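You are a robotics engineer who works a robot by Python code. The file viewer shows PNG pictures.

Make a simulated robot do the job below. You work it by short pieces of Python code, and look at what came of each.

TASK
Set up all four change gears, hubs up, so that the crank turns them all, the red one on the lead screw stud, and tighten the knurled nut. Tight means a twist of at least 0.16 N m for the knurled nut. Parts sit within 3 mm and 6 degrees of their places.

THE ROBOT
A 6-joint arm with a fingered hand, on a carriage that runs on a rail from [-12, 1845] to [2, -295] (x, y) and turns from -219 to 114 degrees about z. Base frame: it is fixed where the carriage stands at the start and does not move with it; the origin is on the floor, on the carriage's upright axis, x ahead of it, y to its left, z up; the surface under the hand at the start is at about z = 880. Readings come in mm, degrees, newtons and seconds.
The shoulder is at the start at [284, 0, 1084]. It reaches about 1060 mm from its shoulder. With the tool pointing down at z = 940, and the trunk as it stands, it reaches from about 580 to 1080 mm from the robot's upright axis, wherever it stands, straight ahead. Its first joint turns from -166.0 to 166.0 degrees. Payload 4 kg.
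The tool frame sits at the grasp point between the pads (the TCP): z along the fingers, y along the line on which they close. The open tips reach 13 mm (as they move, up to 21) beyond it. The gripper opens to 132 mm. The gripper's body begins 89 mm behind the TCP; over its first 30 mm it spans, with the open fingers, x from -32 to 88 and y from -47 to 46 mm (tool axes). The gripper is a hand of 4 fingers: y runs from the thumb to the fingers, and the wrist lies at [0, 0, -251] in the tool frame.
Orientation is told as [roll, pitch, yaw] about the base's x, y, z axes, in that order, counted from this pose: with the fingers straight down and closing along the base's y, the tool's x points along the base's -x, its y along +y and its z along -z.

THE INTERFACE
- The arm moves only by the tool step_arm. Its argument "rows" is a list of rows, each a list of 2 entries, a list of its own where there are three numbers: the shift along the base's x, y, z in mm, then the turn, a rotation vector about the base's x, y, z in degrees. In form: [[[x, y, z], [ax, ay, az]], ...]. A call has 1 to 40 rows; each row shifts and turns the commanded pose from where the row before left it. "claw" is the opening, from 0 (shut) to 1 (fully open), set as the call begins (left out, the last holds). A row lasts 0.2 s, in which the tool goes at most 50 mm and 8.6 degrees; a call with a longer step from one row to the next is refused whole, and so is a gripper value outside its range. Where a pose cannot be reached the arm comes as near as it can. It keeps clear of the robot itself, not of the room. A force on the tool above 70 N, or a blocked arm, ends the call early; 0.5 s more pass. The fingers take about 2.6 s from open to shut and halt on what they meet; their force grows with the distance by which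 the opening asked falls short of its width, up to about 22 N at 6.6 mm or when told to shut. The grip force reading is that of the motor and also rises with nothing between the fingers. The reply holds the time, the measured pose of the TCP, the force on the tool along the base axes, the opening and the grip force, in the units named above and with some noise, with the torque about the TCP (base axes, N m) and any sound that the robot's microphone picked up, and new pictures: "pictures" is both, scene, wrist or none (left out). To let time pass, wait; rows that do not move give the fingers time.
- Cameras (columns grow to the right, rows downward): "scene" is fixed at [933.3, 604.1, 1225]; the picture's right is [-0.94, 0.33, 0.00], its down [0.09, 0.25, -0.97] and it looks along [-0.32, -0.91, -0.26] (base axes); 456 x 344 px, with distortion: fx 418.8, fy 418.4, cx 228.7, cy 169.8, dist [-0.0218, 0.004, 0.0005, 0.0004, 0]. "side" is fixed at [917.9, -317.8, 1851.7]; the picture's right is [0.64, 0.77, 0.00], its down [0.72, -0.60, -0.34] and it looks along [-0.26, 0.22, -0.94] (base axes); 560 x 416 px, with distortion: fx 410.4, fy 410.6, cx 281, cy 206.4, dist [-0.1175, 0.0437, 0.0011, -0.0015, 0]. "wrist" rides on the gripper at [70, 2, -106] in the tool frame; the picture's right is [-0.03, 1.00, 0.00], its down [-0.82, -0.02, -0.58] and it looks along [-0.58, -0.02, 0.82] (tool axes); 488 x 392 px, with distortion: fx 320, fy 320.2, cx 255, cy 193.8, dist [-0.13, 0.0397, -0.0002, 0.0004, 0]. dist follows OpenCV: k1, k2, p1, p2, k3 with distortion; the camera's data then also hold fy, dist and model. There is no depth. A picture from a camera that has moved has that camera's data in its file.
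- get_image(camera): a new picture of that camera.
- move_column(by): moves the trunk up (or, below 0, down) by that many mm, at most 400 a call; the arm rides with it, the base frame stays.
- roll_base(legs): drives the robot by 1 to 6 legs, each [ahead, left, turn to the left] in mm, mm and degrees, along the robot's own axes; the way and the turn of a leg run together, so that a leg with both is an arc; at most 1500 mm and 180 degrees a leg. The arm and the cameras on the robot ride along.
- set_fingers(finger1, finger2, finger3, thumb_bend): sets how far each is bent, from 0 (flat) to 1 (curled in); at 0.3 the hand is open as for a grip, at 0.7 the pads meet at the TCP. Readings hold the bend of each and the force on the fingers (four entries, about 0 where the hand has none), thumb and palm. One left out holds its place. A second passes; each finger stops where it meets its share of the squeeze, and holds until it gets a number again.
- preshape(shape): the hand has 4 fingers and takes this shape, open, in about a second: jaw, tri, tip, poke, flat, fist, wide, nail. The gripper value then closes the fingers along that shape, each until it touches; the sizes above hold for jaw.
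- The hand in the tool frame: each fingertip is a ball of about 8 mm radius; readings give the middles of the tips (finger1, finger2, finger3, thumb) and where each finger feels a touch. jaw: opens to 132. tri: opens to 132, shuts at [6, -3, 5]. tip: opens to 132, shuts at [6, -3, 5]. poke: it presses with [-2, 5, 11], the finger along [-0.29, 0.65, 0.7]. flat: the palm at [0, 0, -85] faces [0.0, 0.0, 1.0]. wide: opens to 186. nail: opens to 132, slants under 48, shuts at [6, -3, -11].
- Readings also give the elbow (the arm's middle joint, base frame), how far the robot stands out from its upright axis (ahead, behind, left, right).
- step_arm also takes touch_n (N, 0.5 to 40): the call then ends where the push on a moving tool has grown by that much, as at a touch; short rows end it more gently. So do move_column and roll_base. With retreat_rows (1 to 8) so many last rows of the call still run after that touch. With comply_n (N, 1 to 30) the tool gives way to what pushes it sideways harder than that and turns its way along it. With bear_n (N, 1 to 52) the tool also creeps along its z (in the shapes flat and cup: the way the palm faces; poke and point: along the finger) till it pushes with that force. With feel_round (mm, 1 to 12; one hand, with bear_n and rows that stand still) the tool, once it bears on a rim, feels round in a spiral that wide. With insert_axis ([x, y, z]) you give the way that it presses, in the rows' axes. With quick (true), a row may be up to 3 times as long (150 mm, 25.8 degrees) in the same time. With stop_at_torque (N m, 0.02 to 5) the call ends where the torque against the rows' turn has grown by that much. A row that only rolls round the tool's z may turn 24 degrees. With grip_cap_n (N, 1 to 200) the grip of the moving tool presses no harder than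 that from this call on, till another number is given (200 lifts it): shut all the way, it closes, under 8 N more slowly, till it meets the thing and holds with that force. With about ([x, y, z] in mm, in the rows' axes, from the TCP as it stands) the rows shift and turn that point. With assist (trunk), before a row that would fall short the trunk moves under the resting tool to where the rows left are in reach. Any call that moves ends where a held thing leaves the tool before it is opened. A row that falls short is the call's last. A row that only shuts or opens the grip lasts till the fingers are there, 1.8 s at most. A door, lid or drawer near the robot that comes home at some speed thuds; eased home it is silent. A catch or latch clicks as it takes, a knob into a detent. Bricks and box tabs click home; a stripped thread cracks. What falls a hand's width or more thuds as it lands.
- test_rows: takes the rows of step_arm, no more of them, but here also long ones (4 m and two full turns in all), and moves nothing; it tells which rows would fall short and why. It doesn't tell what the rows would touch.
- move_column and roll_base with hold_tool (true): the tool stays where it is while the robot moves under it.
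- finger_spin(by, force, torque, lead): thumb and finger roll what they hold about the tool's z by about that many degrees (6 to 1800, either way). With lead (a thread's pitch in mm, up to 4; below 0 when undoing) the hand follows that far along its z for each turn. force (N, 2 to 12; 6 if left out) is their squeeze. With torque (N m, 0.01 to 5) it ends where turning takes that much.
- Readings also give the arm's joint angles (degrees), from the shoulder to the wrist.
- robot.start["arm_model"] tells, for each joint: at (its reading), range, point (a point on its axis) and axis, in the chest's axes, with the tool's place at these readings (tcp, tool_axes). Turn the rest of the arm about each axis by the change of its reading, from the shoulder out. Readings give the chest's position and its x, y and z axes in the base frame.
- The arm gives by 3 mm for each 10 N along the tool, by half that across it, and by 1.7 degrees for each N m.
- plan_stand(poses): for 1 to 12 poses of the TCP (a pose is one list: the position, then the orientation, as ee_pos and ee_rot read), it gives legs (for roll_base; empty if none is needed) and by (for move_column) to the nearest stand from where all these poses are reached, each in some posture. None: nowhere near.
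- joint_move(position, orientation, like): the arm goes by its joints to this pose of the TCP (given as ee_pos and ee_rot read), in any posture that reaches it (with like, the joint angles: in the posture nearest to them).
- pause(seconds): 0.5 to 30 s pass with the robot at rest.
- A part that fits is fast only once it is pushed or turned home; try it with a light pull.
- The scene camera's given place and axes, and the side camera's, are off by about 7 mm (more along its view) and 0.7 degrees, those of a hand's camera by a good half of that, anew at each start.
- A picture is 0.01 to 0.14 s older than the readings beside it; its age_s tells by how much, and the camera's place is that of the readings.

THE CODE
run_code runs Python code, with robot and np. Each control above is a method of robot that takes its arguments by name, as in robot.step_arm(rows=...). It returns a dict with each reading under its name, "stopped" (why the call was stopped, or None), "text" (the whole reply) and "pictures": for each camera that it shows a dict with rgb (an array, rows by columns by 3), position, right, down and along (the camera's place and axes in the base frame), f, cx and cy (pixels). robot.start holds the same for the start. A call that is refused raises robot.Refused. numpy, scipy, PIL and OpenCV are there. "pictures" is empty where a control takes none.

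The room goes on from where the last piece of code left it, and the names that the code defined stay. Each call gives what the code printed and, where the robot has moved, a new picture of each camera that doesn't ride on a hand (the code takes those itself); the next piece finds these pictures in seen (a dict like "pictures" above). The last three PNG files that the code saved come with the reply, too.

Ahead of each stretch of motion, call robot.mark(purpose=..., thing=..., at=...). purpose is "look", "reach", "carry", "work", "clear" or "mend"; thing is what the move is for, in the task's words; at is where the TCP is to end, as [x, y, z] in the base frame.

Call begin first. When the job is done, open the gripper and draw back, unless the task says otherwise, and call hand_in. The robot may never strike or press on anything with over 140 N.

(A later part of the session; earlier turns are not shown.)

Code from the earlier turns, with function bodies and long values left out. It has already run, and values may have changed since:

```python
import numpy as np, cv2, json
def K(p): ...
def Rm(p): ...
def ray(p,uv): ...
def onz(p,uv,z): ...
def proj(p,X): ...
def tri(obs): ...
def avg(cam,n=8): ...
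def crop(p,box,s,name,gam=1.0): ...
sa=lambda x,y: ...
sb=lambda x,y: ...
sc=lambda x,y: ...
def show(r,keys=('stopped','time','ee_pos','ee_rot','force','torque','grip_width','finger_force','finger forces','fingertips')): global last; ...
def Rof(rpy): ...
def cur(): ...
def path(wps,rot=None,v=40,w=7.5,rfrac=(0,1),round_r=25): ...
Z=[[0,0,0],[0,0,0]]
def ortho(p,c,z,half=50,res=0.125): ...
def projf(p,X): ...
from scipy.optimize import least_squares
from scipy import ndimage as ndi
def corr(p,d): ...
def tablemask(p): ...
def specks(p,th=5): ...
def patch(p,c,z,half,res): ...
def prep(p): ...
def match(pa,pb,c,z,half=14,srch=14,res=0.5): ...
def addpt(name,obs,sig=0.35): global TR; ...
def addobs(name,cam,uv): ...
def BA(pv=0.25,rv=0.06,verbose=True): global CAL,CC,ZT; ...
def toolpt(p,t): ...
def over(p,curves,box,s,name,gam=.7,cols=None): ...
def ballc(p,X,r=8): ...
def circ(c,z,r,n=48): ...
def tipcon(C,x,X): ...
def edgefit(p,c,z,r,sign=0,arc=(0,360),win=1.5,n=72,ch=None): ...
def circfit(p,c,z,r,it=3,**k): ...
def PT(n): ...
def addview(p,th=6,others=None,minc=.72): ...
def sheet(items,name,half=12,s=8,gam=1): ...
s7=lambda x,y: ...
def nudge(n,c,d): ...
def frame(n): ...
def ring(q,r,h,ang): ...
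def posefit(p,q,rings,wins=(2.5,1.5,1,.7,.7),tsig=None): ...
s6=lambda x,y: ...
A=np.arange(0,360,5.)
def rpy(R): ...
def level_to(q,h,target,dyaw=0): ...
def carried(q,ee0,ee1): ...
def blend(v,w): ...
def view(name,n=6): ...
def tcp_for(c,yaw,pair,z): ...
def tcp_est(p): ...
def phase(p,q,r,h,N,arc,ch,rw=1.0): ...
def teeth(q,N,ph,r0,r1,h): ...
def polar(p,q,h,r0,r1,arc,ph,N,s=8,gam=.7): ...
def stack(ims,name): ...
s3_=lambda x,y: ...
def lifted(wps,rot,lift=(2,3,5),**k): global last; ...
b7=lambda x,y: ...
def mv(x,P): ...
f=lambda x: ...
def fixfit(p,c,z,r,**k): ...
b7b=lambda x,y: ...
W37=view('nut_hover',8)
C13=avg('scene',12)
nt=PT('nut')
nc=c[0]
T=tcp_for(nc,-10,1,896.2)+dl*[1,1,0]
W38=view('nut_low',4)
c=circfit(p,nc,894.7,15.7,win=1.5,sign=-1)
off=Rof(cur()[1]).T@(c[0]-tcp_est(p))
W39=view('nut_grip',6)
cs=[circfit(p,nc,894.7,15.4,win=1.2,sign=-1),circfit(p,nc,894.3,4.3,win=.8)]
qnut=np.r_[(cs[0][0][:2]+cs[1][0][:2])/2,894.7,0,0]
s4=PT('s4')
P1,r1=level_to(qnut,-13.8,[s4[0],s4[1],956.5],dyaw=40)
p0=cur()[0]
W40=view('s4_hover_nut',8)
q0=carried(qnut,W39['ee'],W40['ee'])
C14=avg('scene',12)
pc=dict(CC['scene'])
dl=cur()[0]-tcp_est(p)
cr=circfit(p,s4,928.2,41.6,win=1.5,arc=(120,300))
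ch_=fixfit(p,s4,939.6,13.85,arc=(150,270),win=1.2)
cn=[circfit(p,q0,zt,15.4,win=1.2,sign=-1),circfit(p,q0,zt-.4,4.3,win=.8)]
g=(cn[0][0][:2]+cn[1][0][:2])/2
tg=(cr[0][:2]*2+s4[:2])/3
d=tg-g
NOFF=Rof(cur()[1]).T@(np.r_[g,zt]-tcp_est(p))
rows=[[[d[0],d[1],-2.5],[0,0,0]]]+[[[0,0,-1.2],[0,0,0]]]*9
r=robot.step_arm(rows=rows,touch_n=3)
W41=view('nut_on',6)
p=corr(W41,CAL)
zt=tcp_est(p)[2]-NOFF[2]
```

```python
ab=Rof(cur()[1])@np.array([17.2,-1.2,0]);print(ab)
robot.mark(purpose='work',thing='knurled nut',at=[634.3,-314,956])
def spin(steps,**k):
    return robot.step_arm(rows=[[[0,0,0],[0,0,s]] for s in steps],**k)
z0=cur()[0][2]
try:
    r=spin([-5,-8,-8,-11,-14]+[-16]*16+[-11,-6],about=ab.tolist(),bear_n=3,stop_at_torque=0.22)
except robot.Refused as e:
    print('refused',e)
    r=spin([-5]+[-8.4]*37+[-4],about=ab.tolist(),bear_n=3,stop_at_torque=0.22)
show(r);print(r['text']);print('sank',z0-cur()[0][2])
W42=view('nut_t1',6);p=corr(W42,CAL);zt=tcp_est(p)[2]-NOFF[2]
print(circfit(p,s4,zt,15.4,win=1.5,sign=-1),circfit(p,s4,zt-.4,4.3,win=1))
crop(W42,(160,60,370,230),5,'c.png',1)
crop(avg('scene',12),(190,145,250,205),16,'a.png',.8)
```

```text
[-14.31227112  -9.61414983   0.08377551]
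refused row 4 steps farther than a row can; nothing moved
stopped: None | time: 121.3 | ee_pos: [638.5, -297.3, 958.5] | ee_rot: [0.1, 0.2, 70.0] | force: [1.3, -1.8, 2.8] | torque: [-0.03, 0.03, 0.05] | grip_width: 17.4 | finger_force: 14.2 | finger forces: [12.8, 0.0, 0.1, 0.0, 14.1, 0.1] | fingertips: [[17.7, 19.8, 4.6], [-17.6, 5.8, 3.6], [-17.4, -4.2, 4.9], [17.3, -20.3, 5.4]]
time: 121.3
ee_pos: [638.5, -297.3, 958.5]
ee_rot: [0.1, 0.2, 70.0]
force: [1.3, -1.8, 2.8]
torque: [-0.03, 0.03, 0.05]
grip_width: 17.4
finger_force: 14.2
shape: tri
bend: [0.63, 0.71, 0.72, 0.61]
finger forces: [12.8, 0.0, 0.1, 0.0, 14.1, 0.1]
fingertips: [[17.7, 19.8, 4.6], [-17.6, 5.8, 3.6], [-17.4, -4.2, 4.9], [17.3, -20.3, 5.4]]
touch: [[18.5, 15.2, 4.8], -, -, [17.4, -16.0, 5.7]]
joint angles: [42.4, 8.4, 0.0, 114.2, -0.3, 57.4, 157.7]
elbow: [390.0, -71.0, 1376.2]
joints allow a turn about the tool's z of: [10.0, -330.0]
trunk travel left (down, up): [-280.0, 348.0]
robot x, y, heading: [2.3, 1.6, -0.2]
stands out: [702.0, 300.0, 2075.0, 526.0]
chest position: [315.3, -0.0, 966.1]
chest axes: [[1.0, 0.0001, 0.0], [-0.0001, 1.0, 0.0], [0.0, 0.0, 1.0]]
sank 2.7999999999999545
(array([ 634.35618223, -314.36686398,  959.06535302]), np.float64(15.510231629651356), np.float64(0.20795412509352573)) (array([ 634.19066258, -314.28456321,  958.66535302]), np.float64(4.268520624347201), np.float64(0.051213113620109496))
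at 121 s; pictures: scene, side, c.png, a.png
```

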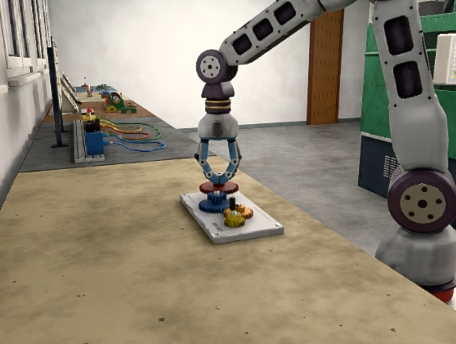

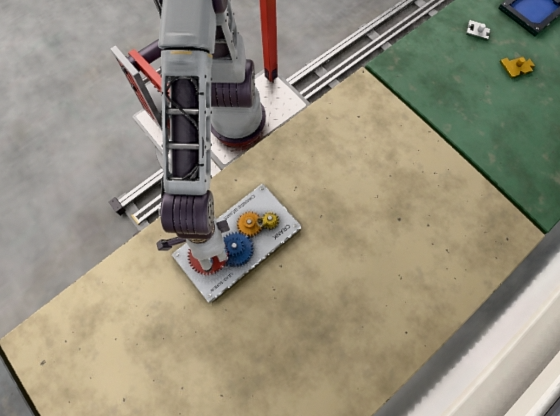

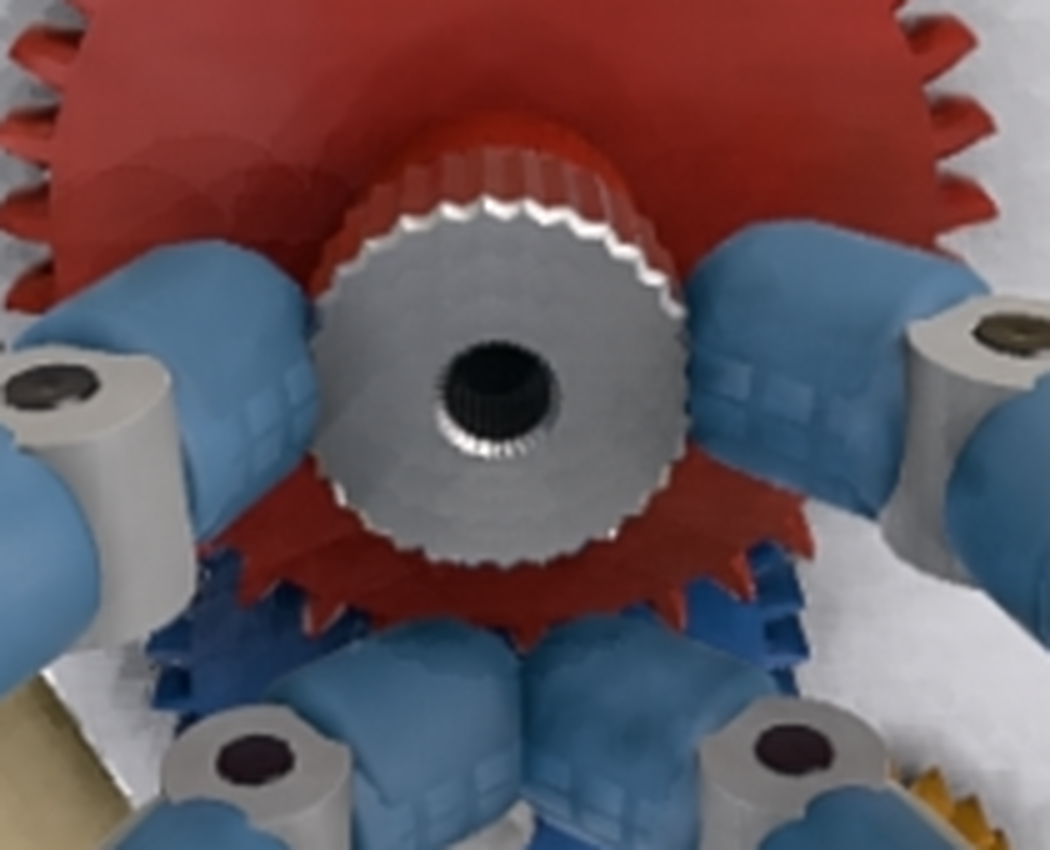

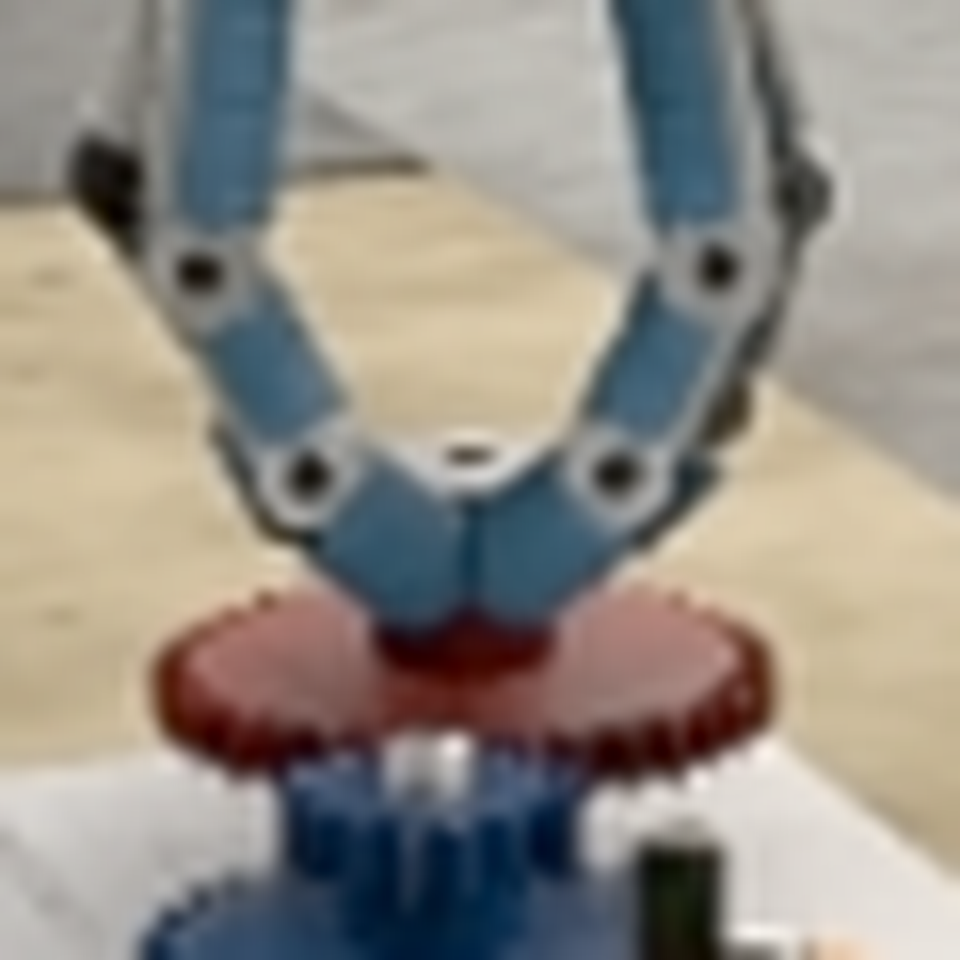

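```python
r=robot.step_arm(rows=[Z],claw=0.28);show(r)
W43=view('nut_rel1',6);p=corr(W43,CAL)
def nutz(p,z0):
    "height of the nut's top: where its centre lies on the stud's axis"
    out=[]
    for z in(z0-1.5,z0+1.5):
        c=circfit(p,onz(p,projf(p,np.r_[s4[:2],z0])[0],z),z,15.4,win=1.5,sign=-1);out.append((z,c[0],c[1]))
    v=out[1][1]-out[0][1];t=((s4[:2]-out[0][1][:2])@v[:2])/(v[:2]@v[:2]);return out[0][1]+t*v,out[0][2]+t*(out[1][2]-out[0][2])
print(nutz(p,959))
dl=cur()[0]-tcp_est(p);d=np.r_[634.3,-314.1,958.5]+dl*[1,1,0]*.5-cur()[0];print(d,dl)
rows=[[(d/2).tolist(),[0,0,8]]]*2+[[[0,0,0],[0,0,23.4]]]*13
r=robot.step_arm(rows=rows);show(r);print(r['joint angles'])
W44=view('nut_c1',6);p=corr(W44,CAL);print(nutz(p,959),tcp_est(p))
crop(W44,(160,60,370,250),5,'c.png',1)
crop(avg('scene',12),(190,145,250,205),16,'a.png',.8)
```

```text
stopped: None | time: 123.1 | ee_pos: [638.9, -297.4, 958.1] | ee_rot: [0.1, 0.1, 70.1] | force: [0.4, -0.2, 0.0] | torque: [0.05, 0.0, -0.01] | grip_width: 38.0 | finger_force: 0.1 | finger forces: [0.0, 0.0, 0.0, 0.0, 0.1, 0.0] | fingertips: [[18.2, 26.3, 4.9], [-18.3, 26.2, 4.7], [-17.8, -26.1, 4.8], [18.3, -27.0, 4.7]]
(array([ 634.79344276, -314.05717077,  958.70355001]), np.float64(15.548578138006))
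[ -4.94561827 -16.78053133   0.4       ] [-0.69123653 -0.16106266  0.21120594]
stopped: None | time: 126.5 | ee_pos: [633.5, -314.2, 958.2] | ee_rot: [0.4, 0.0, 30.6] | force: [-0.4, -0.4, -0.7] | torque: [-0.01, 0.02, 0.02] | grip_width: 37.2 | finger_force: 0.1 | finger forces: [0.0, 0.0, 0.0, 0.0, 0.0, 0.0] | fingertips: [[18.2, 26.3, 4.9], [-18.3, 26.2, 4.7], [-17.8, -26.1, 4.8], [18.4, -25.7, 5.0]]
[44.6, 9.5, 0.0, 112.8, 0.1, 58.1, -165.2]
(array([ 634.55828157, -314.24882223,  958.13745735]), np.float64(15.655896960119446)) [ 633.83925237 -313.8653762   958.63395584]
at 127 s; pictures: scene, side, c.png, a.png
```

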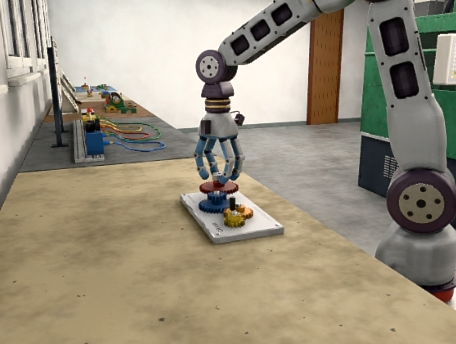

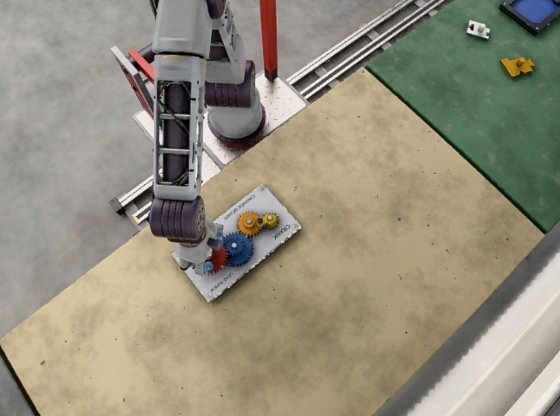

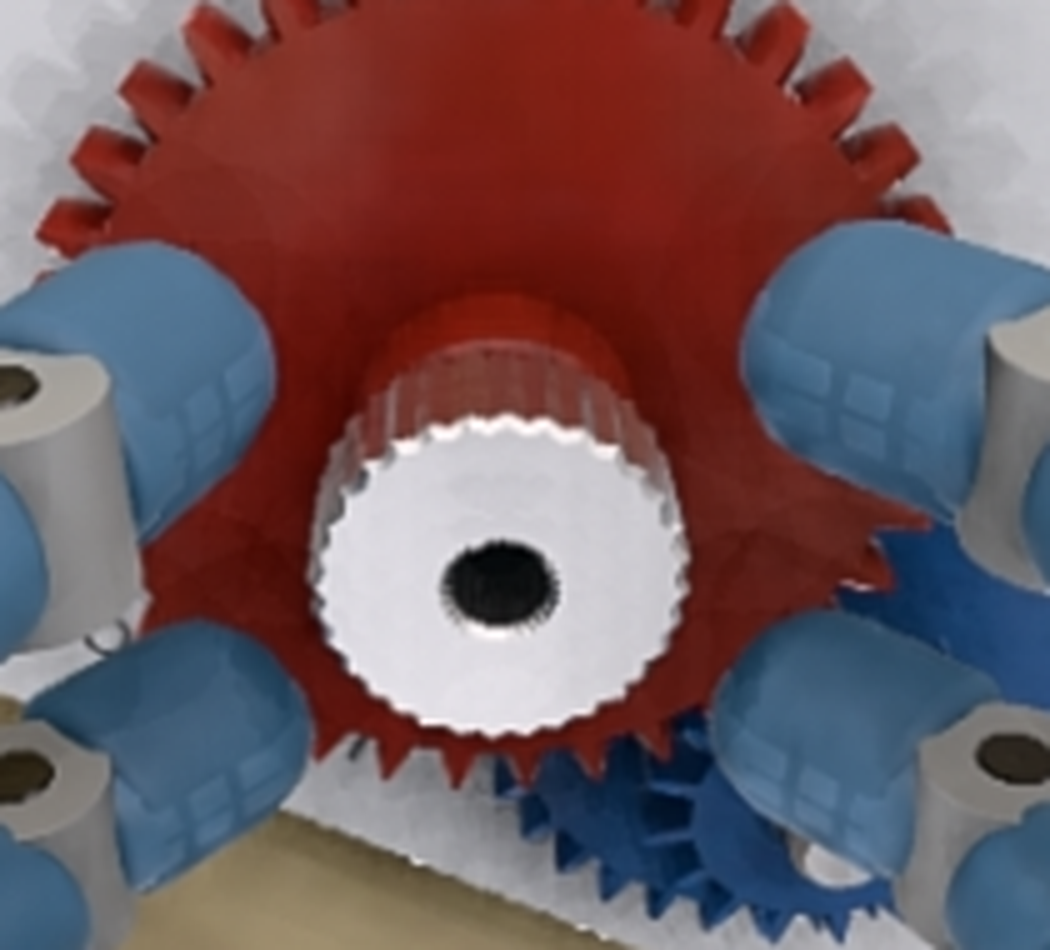

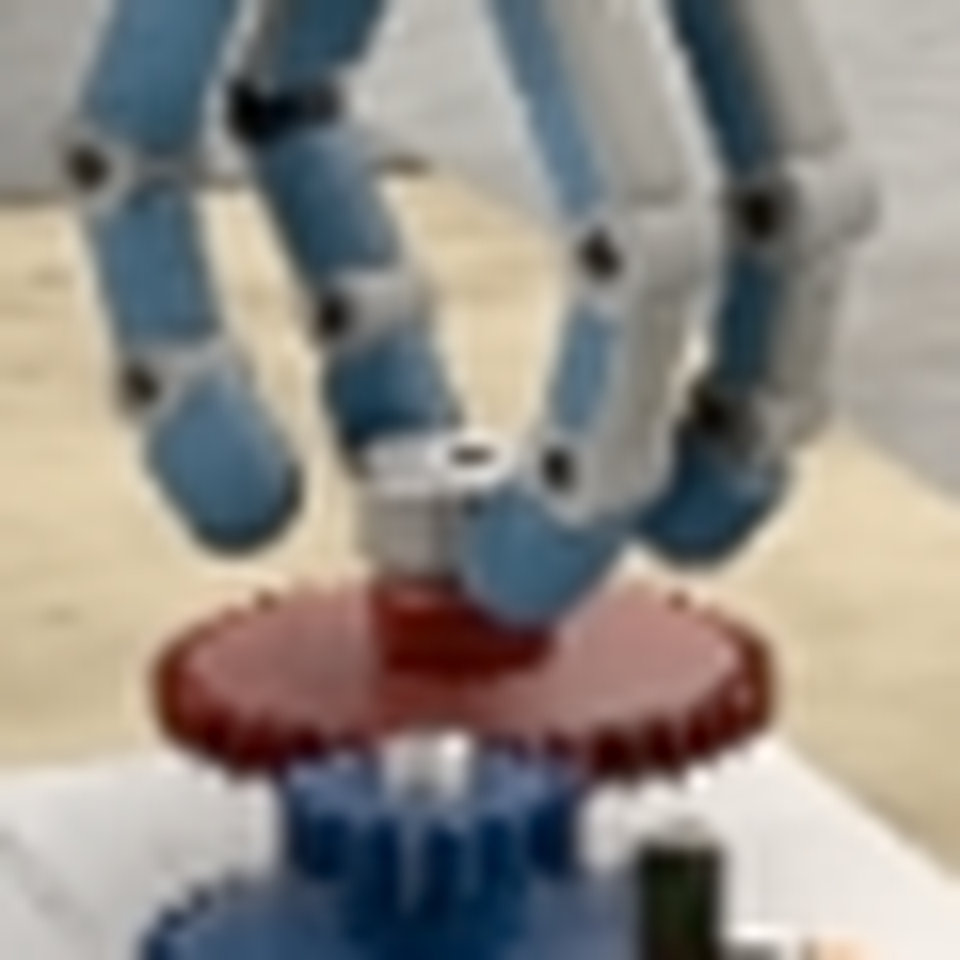

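```python
r=robot.step_arm(rows=[[[.6,-.3,-.8],[0,0,0]]]+[Z]*8,claw=0.0,grip_cap_n=14);show(r);print(r.get('touch'),r.get('mean force'))
W45=view('nut_g2',6)
crop(W45,(160,60,370,250),5,'c.png',1)
```

```text
stopped: None | time: 129.5 | ee_pos: [634.4, -315.3, 957.7] | ee_rot: [0.3, 0.0, 30.4] | force: [0.7, -0.3, 0.5] | torque: [-0.02, -0.05, 0.02] | grip_width: 8.1 | finger_force: 9.6 | finger forces: [10.0, 8.0, 10.5, 0.1, 7.3, 0.0] | fingertips: [[17.4, 11.7, 3.9], [-18.0, 9.0, 4.1], [-18.3, -7.2, 5.0], [19.6, -9.4, 3.7]]
[[13.9, 9.1, 3.9], [-14.1, 6.3, 4.7], [-13.3, -5.3, 5.3], [14.4, -6.9, 4.1]] [0.39, -0.05, 0.05]
at 129 s; pictures: scene, side, c.png
```

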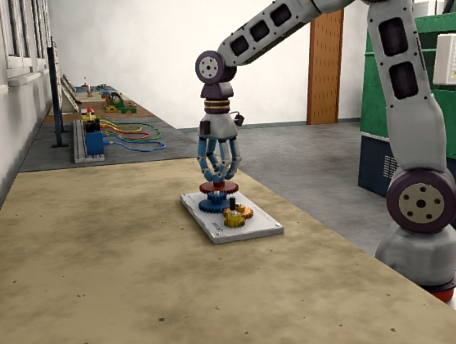

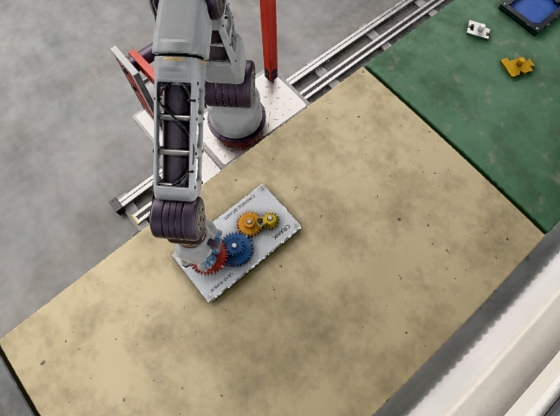

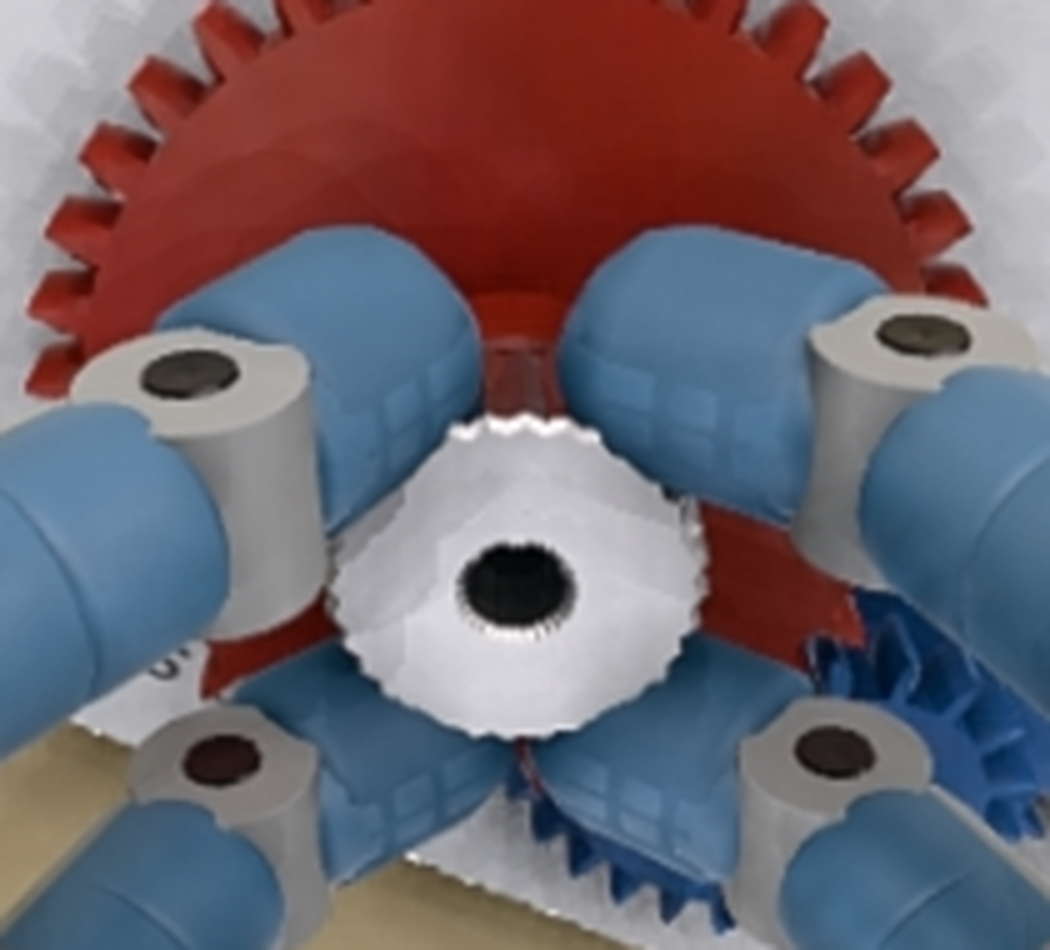

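```python
z0=cur()[0][2];j0=last['joint angles'][-1]
r=spin([-8,-15]+[-20]*8+[-14,-11]+[-9]*12+[-5],bear_n=2.5,stop_at_torque=0.1);show(r);print(r['text']);print('sank',z0-cur()[0][2],'turned',r['joint angles'][-1]-j0)
W46=view('nut_t2',6);p=corr(W46,CAL);print(circfit(p,s4,cur()[0][2]+.3,4.3,win=1),tcp_est(p))
crop(W46,(160,60,370,250),5,'c.png',1)
crop(avg('scene',12),(190,145,250,205),16,'a.png',.8)
```

```text
stopped: None | time: 135.2 | ee_pos: [635.3, -314.7, 953.7] | ee_rot: [0.2, 0.1, 69.2] | force: [0.1, 3.2, 2.6] | torque: [0.02, 0.0, 0.04] | grip_width: 7.3 | finger_force: 14.0 | finger forces: [15.6, 15.7, 18.8, 0.0, 15.3, 0.0] | fingertips: [[17.7, 10.7, 4.8], [-18.3, 7.7, 3.9], [-18.3, -7.2, 5.0], [18.8, -8.8, 4.5]]
time: 135.2
ee_pos: [635.3, -314.7, 953.7]
ee_rot: [0.2, 0.1, 69.2]
force: [0.1, 3.2, 2.6]
torque: [0.02, 0.0, 0.04]
grip_width: 7.3
finger_force: 14.0
shape: tri
bend: [0.69, 0.7, 0.71, 0.68]
finger forces: [15.6, 15.7, 18.8, 0.0, 15.3, 0.0]
fingertips: [[17.7, 10.7, 4.8], [-18.3, 7.7, 3.9], [-18.3, -7.2, 5.0], [18.8, -8.8, 4.5]]
touch: [[13.6, 8.8, 3.5], [-13.7, 6.5, 4.1], [-14.7, -3.2, 4.8], [14.8, -5.5, 3.5]]
joint angles: [44.5, 9.8, 0.0, 113.1, -0.1, 57.3, 156.3]
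elbow: [394.6, -74.8, 1374.8]
joints allow a turn about the tool's z of: [10.0, -320.0]
trunk travel left (down, up): [-280.0, 348.0]
robot x, y, heading: [2.3, 1.6, -0.2]
stands out: [697.0, 300.0, 2075.0, 526.0]
chest position: [315.3, 0.2, 966.1]
chest axes: [[1.0, 0.0001, 0.0], [-0.0001, 1.0, -0.0002], [0.0, 0.0002, 1.0]]
sank 4.0 turned 321.3
(array([ 635.02511944, -312.65771163,  954.        ]), np.float64(4.320897317508884), np.float64(0.05207765402703757)) [ 635.16988165 -313.91765593  954.04394526]
at 135 s; pictures: scene, side, c.png, a.png
```

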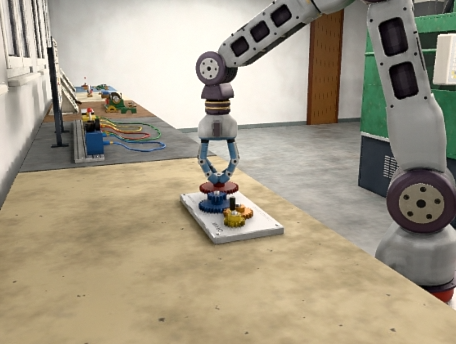

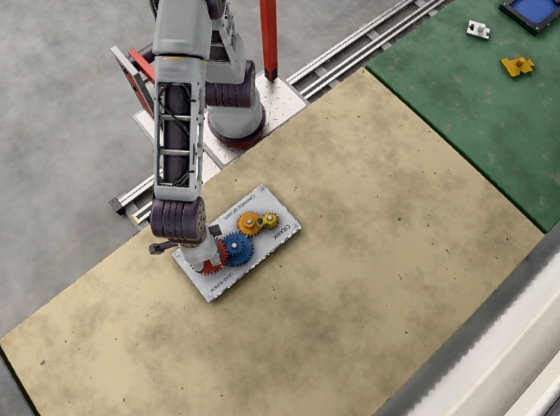

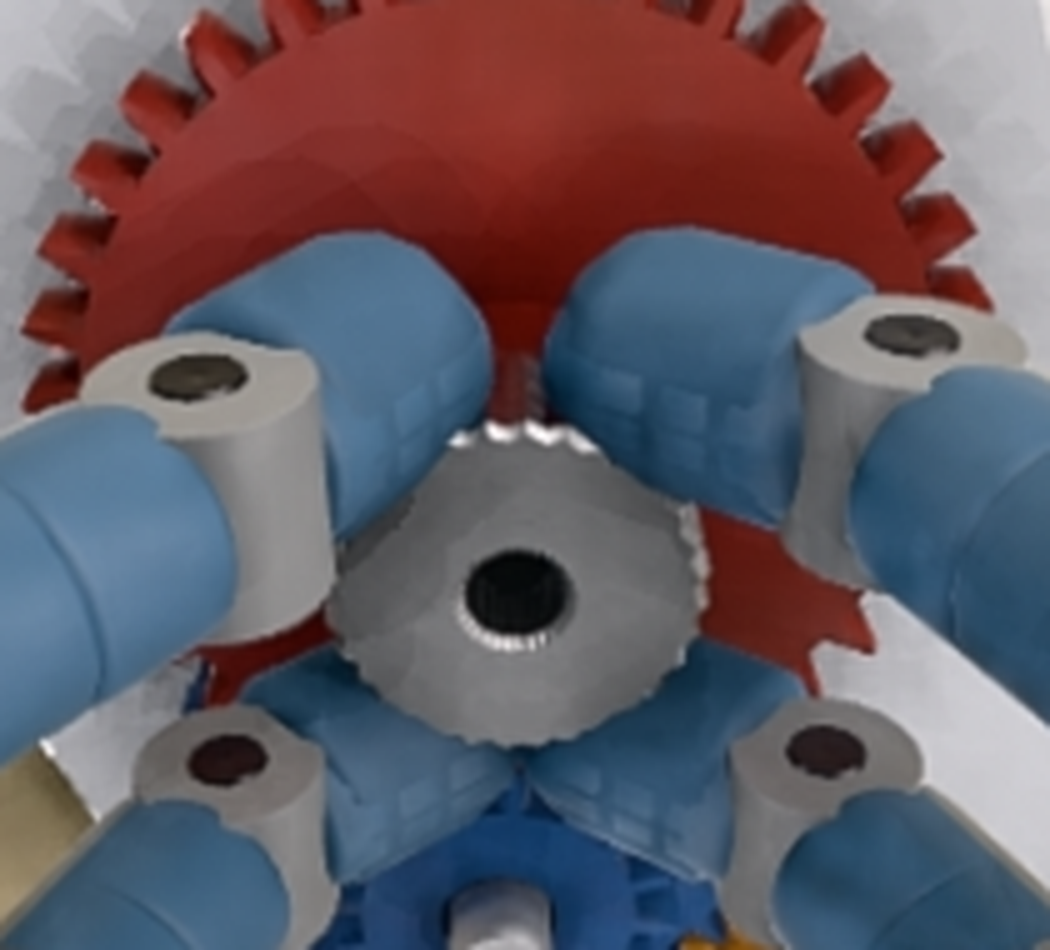

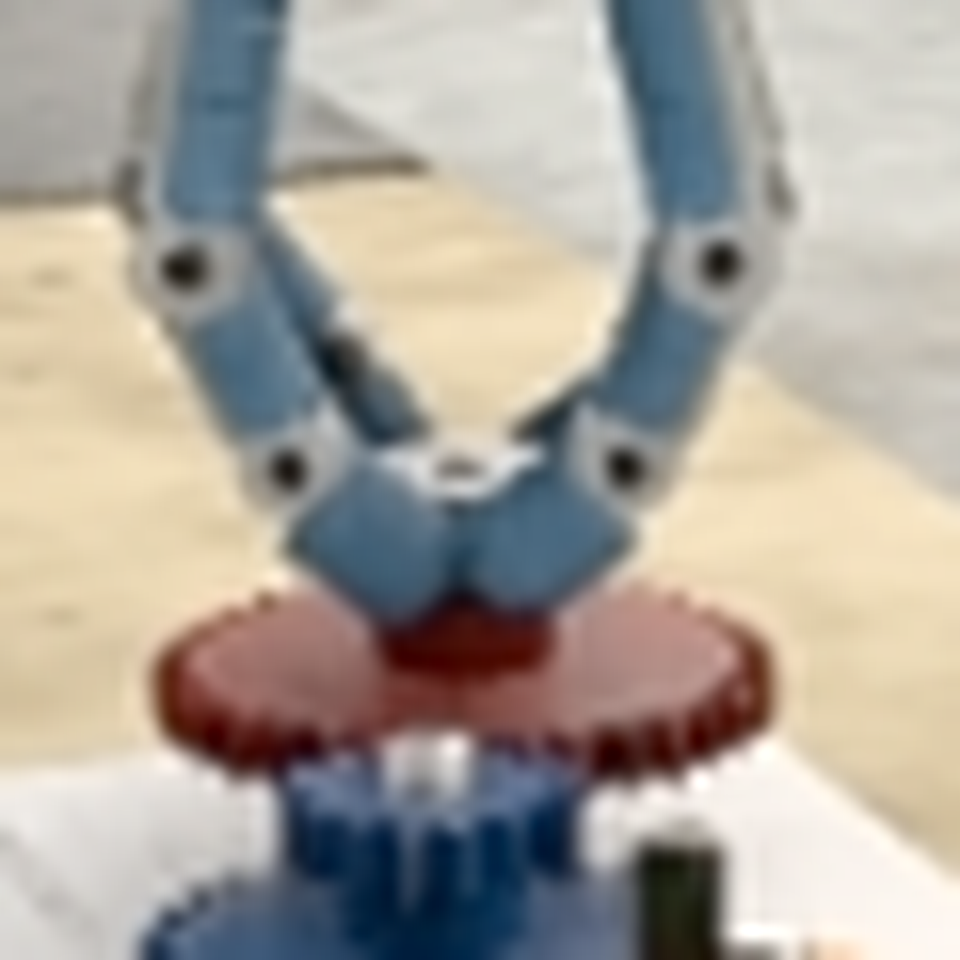

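```python
r=robot.step_arm(rows=[Z],claw=0.22);show(r)
W47=view('nut_rel2',6);p=corr(W47,CAL);nz=nutz(p,956.5);print(nz,tcp_est(p))
crop(W47,(160,60,370,250),5,'b.png',1)
d=np.array([634.3,-314.5,955.8])-cur()[0];print(d)
if r['grip_width']>24:
    r=robot.step_arm(rows=[[d.tolist(),[0,0,8.3]]]+[[[0,0,0],[0,0,23.8]]]*13+[[[0,0,0],[0,0,5]]]);show(r);print(r['joint angles'])
    W48=view('nut_c2',6);p=corr(W48,CAL);print(nutz(p,956.5),tcp_est(p))
    crop(W48,(160,60,370,250),5,'c.png',1)
crop(avg('scene',12),(190,145,250,205),16,'a.png',.8)
```

```text
stopped: None | time: 137.8 | ee_pos: [635.1, -313.6, 953.0] | ee_rot: [0.2, 0.1, 69.2] | force: [0.5, 0.0, 0.2] | torque: [-0.01, -0.01, 0.02] | grip_width: 29.8 | finger_force: 0.1 | finger forces: [0.1, 0.0, 0.0, 0.0, 0.0, 0.0] | fingertips: [[17.5, 22.7, 4.9], [-18.1, 23.3, 5.0], [-17.6, -23.1, 4.5], [18.8, -23.3, 5.1]]
(array([ 634.8057128 , -314.05555388,  957.61639144]), np.float64(15.611313667685152)) [ 635.48852889 -313.57626429  953.54540757]
[-0.8 -0.9  2.8]
stopped: None | time: 141.2 | ee_pos: [635.6, -314.2, 956.5] | ee_rot: [0.4, -0.2, 32.0] | force: [0.2, -0.1, -0.6] | torque: [0.01, -0.01, -0.01] | grip_width: 29.8 | finger_force: 0.1 | finger forces: [0.0, 0.0, 0.0, 0.0, 0.0, 0.1] | fingertips: [[17.5, 22.7, 4.9], [-18.1, 23.3, 5.0], [-17.6, -23.1, 4.5], [18.8, -23.3, 5.1]]
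[44.8, 9.7, 0.0, 112.9, 0.3, 57.7, -167.0]
(array([ 634.50030109, -314.12850291,  958.87481966]), np.float64(15.362347667439833)) [ 635.04171011 -314.07859342  956.31123293]
at 141 s; pictures: scene, side, b.png, c.png, a.png
```

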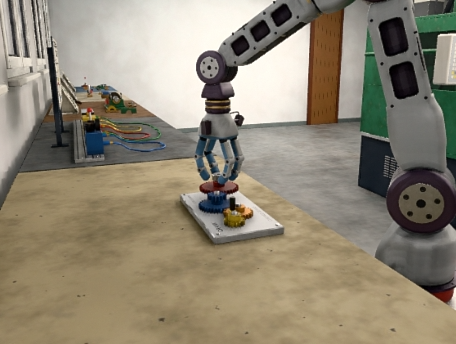

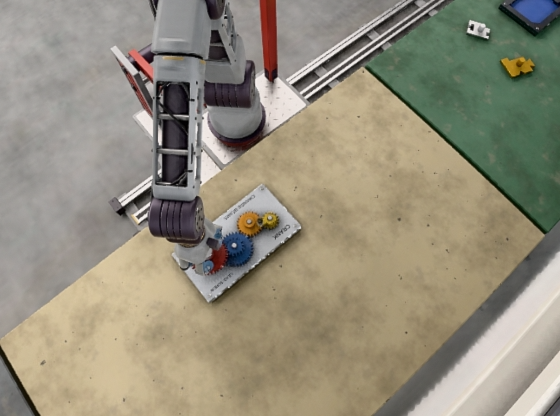

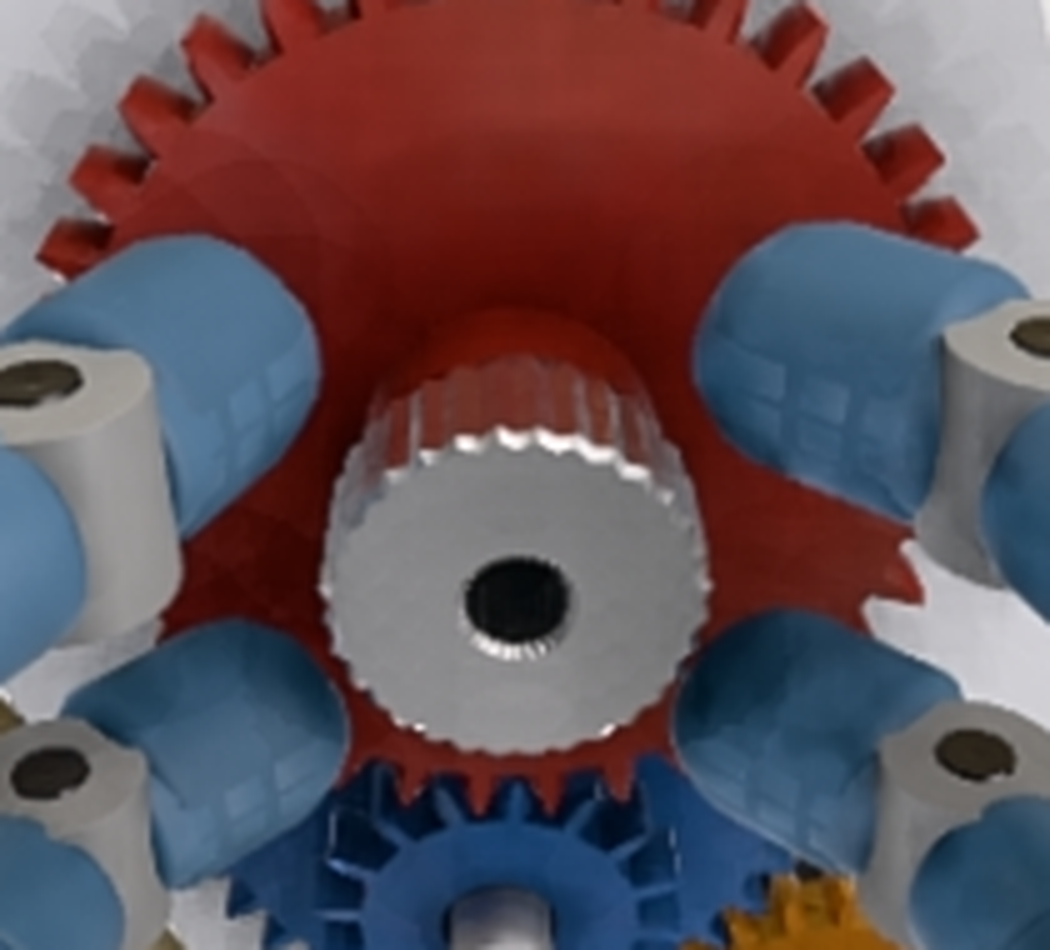

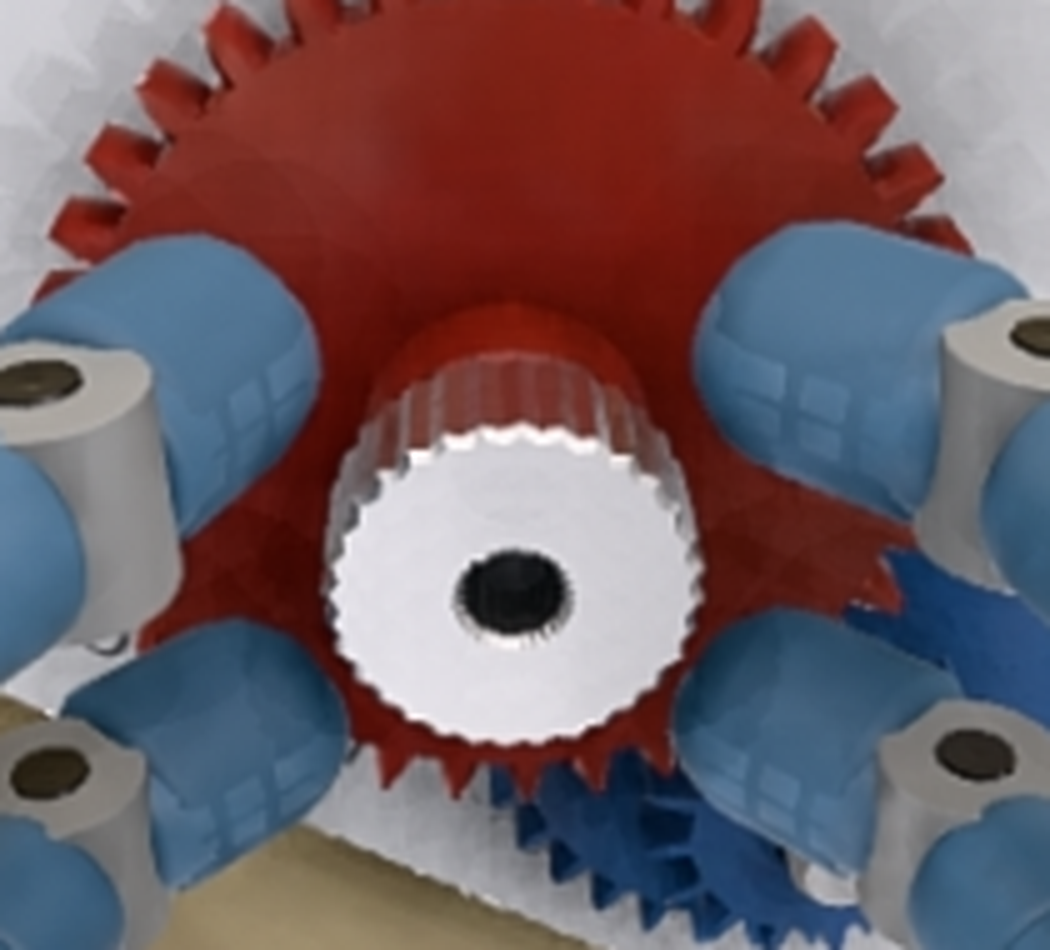

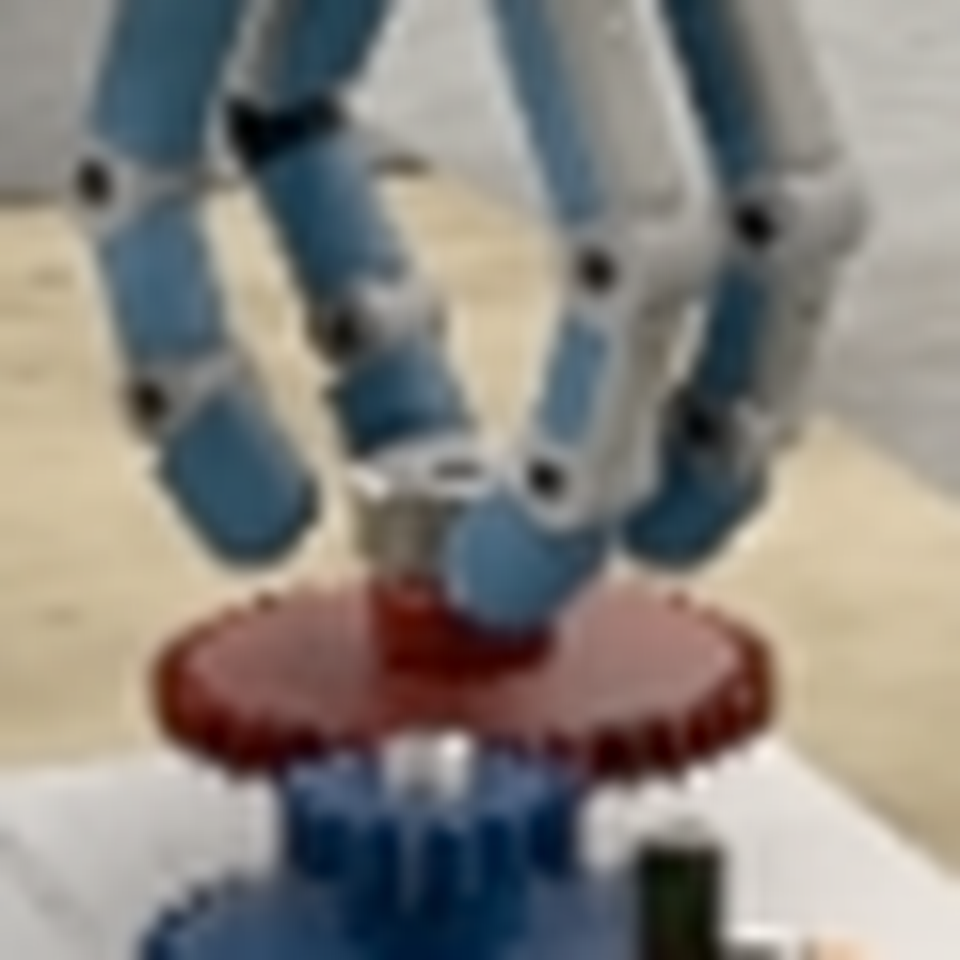

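```python
def anchored(v):
    "camera shifted so that the red gear's root circle lies where it is known to be"
    p=corr(v,CAL);yaw=v['ee'][1][2];ctr=np.r_[s4[:2],928.2]
    g=p['rgb'].astype(np.float32);
    for it in range(4):
        Q=[]
        for a in np.arange(yaw+180-75,yaw+180+75,.7):
            rr=41.6+np.linspace(-1.5,1.5,31);uv=projf(p,np.c_[ctr[0]+rr*np.cos(np.radians(a)),ctr[1]+rr*np.sin(np.radians(a)),np.full(31,928.2)])
            if uv.min()<1: continue
            c=np.stack([ndi.map_coordinates(g[...,k],[uv[:,1],uv[:,0]],order=1) for k in range(3)],1)
            if c[0,0]<1.6*c[0,2] : continue
            d=np.linalg.norm(np.gradient(ndi.gaussian_filter1d(c,1.5,axis=0),axis=0),axis=1);i=d.argmax()
            if 2<i<28 and d[i]>1.2: Q.append(uv[i])
        D=np.array([ray(p,u) for u in Q])
        def f(t):
            o=p['position']+t;X=o+D*((928.2-o[2])/D[:,2])[:,None];return np.r_[np.hypot(*(X[:,:2]-ctr[:2]).T)-41.6,(p['position']+t-corr(v,CAL)['position'])*.15]
        s=least_squares(f,np.zeros(3),loss='cauchy',f_scale=.12);p['position']=p['position']+s.x
    return p,p['position']-corr(v,CAL)['position'],len(Q),np.median(np.abs(s.fun))
res={}
for v in (W41,W42,W43,W44,W45,W46,W47,W48):
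    p,sh,n,e=anchored(v);z=957.5
    c0=onz(p,projf(p,np.r_[s4[:2],958 if v is not W41 else 961])[0],z)
    c=circfit(p,c0,z,15.4,win=2,sign=-1);h=circfit(p,c[0],z-.4,4.3,win=.8)
    res[v['name']]=(p,projf(p,c[0])[0],projf(p,h[0])[0]);print(v['name'],sh.round(2),n,round(e,2),'rim',c[0].round(2),round(c[1],2),'hole',h[0].round(2),round(h[1],2))
for a,b in(('nut_rel1','nut_c1'),('nut_rel2','nut_c2')):
    print(a,tri([(res[k][0],res[k][1]) for k in(a,b)]),tri([(res[k][0],res[k][2]) for k in(a,b)]))
C15=avg('scene',30)
stack([np.hstack([cv2.resize(c['rgb'][165:200,198:240],None,fx=14,fy=14,interpolation=cv2.INTER_CUBIC) for c in(C13,C15)])],'a.png')
```

```text
nut_on [ 0.37  0.31 -1.27] 161 0.11 rim [ 635.46 -313.47  957.5 ] 15.75 hole [ 635.45 -313.4   957.1 ] 4.38
nut_t1 [ 0.22  0.22 -0.42] 176 0.1 rim [ 634.79 -313.62  957.5 ] 15.68 hole [ 634.59 -313.55  957.1 ] 4.31
nut_rel1 [-0.28  0.05 -0.12] 177 0.1 rim [ 634.67 -313.52  957.5 ] 15.72 hole [ 634.69 -313.47  957.1 ] 4.27
nut_c1 [ 0.98  0.9  -3.47] 116 0.32 rim [ 634.01 -314.27  957.5 ] 15.26 hole [ 634.21 -314.36  957.1 ] 4.2
nut_g2 [ 0.96  1.44 -1.25] 147 0.2 rim [ 635.17 -313.47  957.5 ] 15.53 hole [ 635.35 -313.52  957.1 ] 4.3
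nut_t2 [ 0.08  0.48 -0.35] 155 0.1 rim [ 634.11 -314.49  957.5 ] 15.32 hole [ 634.39 -314.27  957.1 ] 4.19
nut_rel2 [-0.19  0.25 -2.03] 119 0.12 rim [ 634.22 -314.98  957.5 ] 15.36 hole [ 634.21 -314.81  957.1 ] 4.15
nut_c2 [-0.58 -0.04 -0.79] 114 0.21 rim [ 634.19 -313.95  957.5 ] 15.43 hole [ 634.29 -314.    957.1 ] 4.26
nut_rel1 (array([ 634.66735017, -313.57334294,  956.66467343]), [np.float64(0.40917467452155265), np.float64(0.4091746745214817)]) (array([ 634.58031774, -313.81931895,  956.8271149 ]), [np.float64(0.4428598864956025), np.float64(0.4428598864954633)])
nut_rel2 (array([ 634.75983695, -313.67114947,  955.92767811]), [np.float64(0.34122552091747094), np.float64(0.3412255209175246)]) (array([ 634.60754385, -313.87982639,  956.06668231]), [np.float64(0.29327244705008837), np.float64(0.29327244704995153)])
at 141 s; pictures: a.png
```

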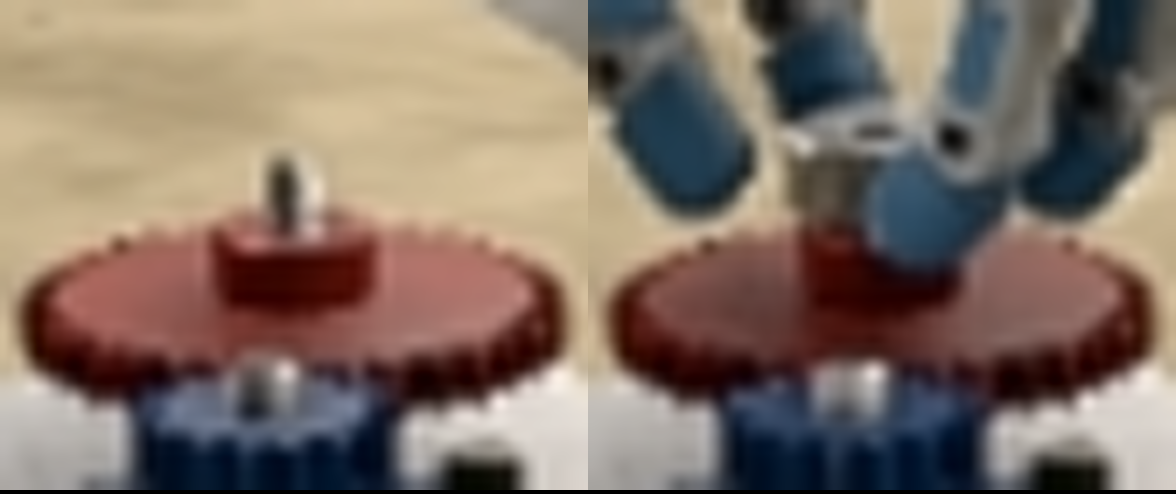

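```python
r=robot.step_arm(rows=[[[-.7,0,-.5],[0,0,0]]]+[Z]*7,claw=0.0,grip_cap_n=14);show(r);print(r.get('touch'),r.get('mean force'))
z0=cur()[0][2];j0=last['joint angles'][-1]
r=spin([-5]+[-9]*35+[-4],bear_n=2,stop_at_torque=0.1);show(r);print(r['text']);print('sank',z0-cur()[0][2],'turned',r['joint angles'][-1]-j0)
W49=view('nut_t3',6)
crop(W49,(160,60,370,250),5,'c.png',1)
crop(avg('scene',12),(190,145,250,205),16,'a.png',.8)
```

```text
stopped: None | time: 144.4 | ee_pos: [631.9, -315.4, 955.5] | ee_rot: [0.4, -0.2, 31.8] | force: [-3.0, 0.9, -0.3] | torque: [0.02, 0.04, -0.04] | grip_width: 5.0 | finger_force: 10.6 | finger forces: [12.1, 8.0, 8.6, 0.0, 0.1, 0.0] | fingertips: [[18.1, 6.1, 5.8], [-18.1, 13.2, 4.0], [-17.6, -13.1, 4.6], [19.1, -5.0, 3.8]]
[[15.5, 3.7, 4.1], [-13.7, 8.3, 3.8], [-14.7, -9.2, 5.1], None] [-0.8, 0.67, -0.02]
stopped: None | time: 152.2 | ee_pos: [631.6, -315.4, 953.1] | ee_rot: [0.1, -0.1, 67.9] | force: [-2.1, 3.1, 0.8] | torque: [0.0, 0.01, 0.03] | grip_width: 4.3 | finger_force: 13.8 | finger forces: [22.9, 13.1, 19.1, 0.0, 0.0, 0.0] | fingertips: [[17.4, 6.1, 4.6], [-18.1, 10.0, 3.5], [-17.4, -11.3, 4.4], [19.7, -1.0, 1.5]]
time: 152.2
ee_pos: [631.6, -315.4, 953.1]
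ee_rot: [0.1, -0.1, 67.9]
force: [-2.1, 3.1, 0.8]
torque: [0.0, 0.01, 0.03]
grip_width: 4.3
finger_force: 13.8
shape: tri
bend: [0.71, 0.7, 0.68, 0.74]
finger forces: [22.9, 13.1, 19.1, 0.0, 0.0, 0.0]
fingertips: [[17.4, 6.1, 4.6], [-18.1, 10.0, 3.5], [-17.4, -11.3, 4.4], [19.7, -1.0, 1.5]]
touch: [[15.7, 4.4, 4.8], [-14.4, 7.1, 3.0], [-14.5, -9.5, 4.3], -]
joint angles: [44.8, 9.8, 0.0, 113.4, 0.1, 57.1, 157.3]
elbow: [396.5, -78.2, 1374.7]
joints allow a turn about the tool's z of: [10.0, -330.0]
trunk travel left (down, up): [-280.0, 348.0]
robot x, y, heading: [2.3, 1.6, -0.2]
stands out: [695.0, 300.0, 2075.0, 526.0]
chest position: [315.3, 0.2, 966.1]
chest axes: [[1.0, 0.0002, 0.0001], [-0.0002, 1.0, -0.0001], [-0.0001, 0.0001, 1.0]]
sank 2.3999999999999773 turned 324.20000000000005
at 152 s; pictures: scene, side, c.png, a.png
```

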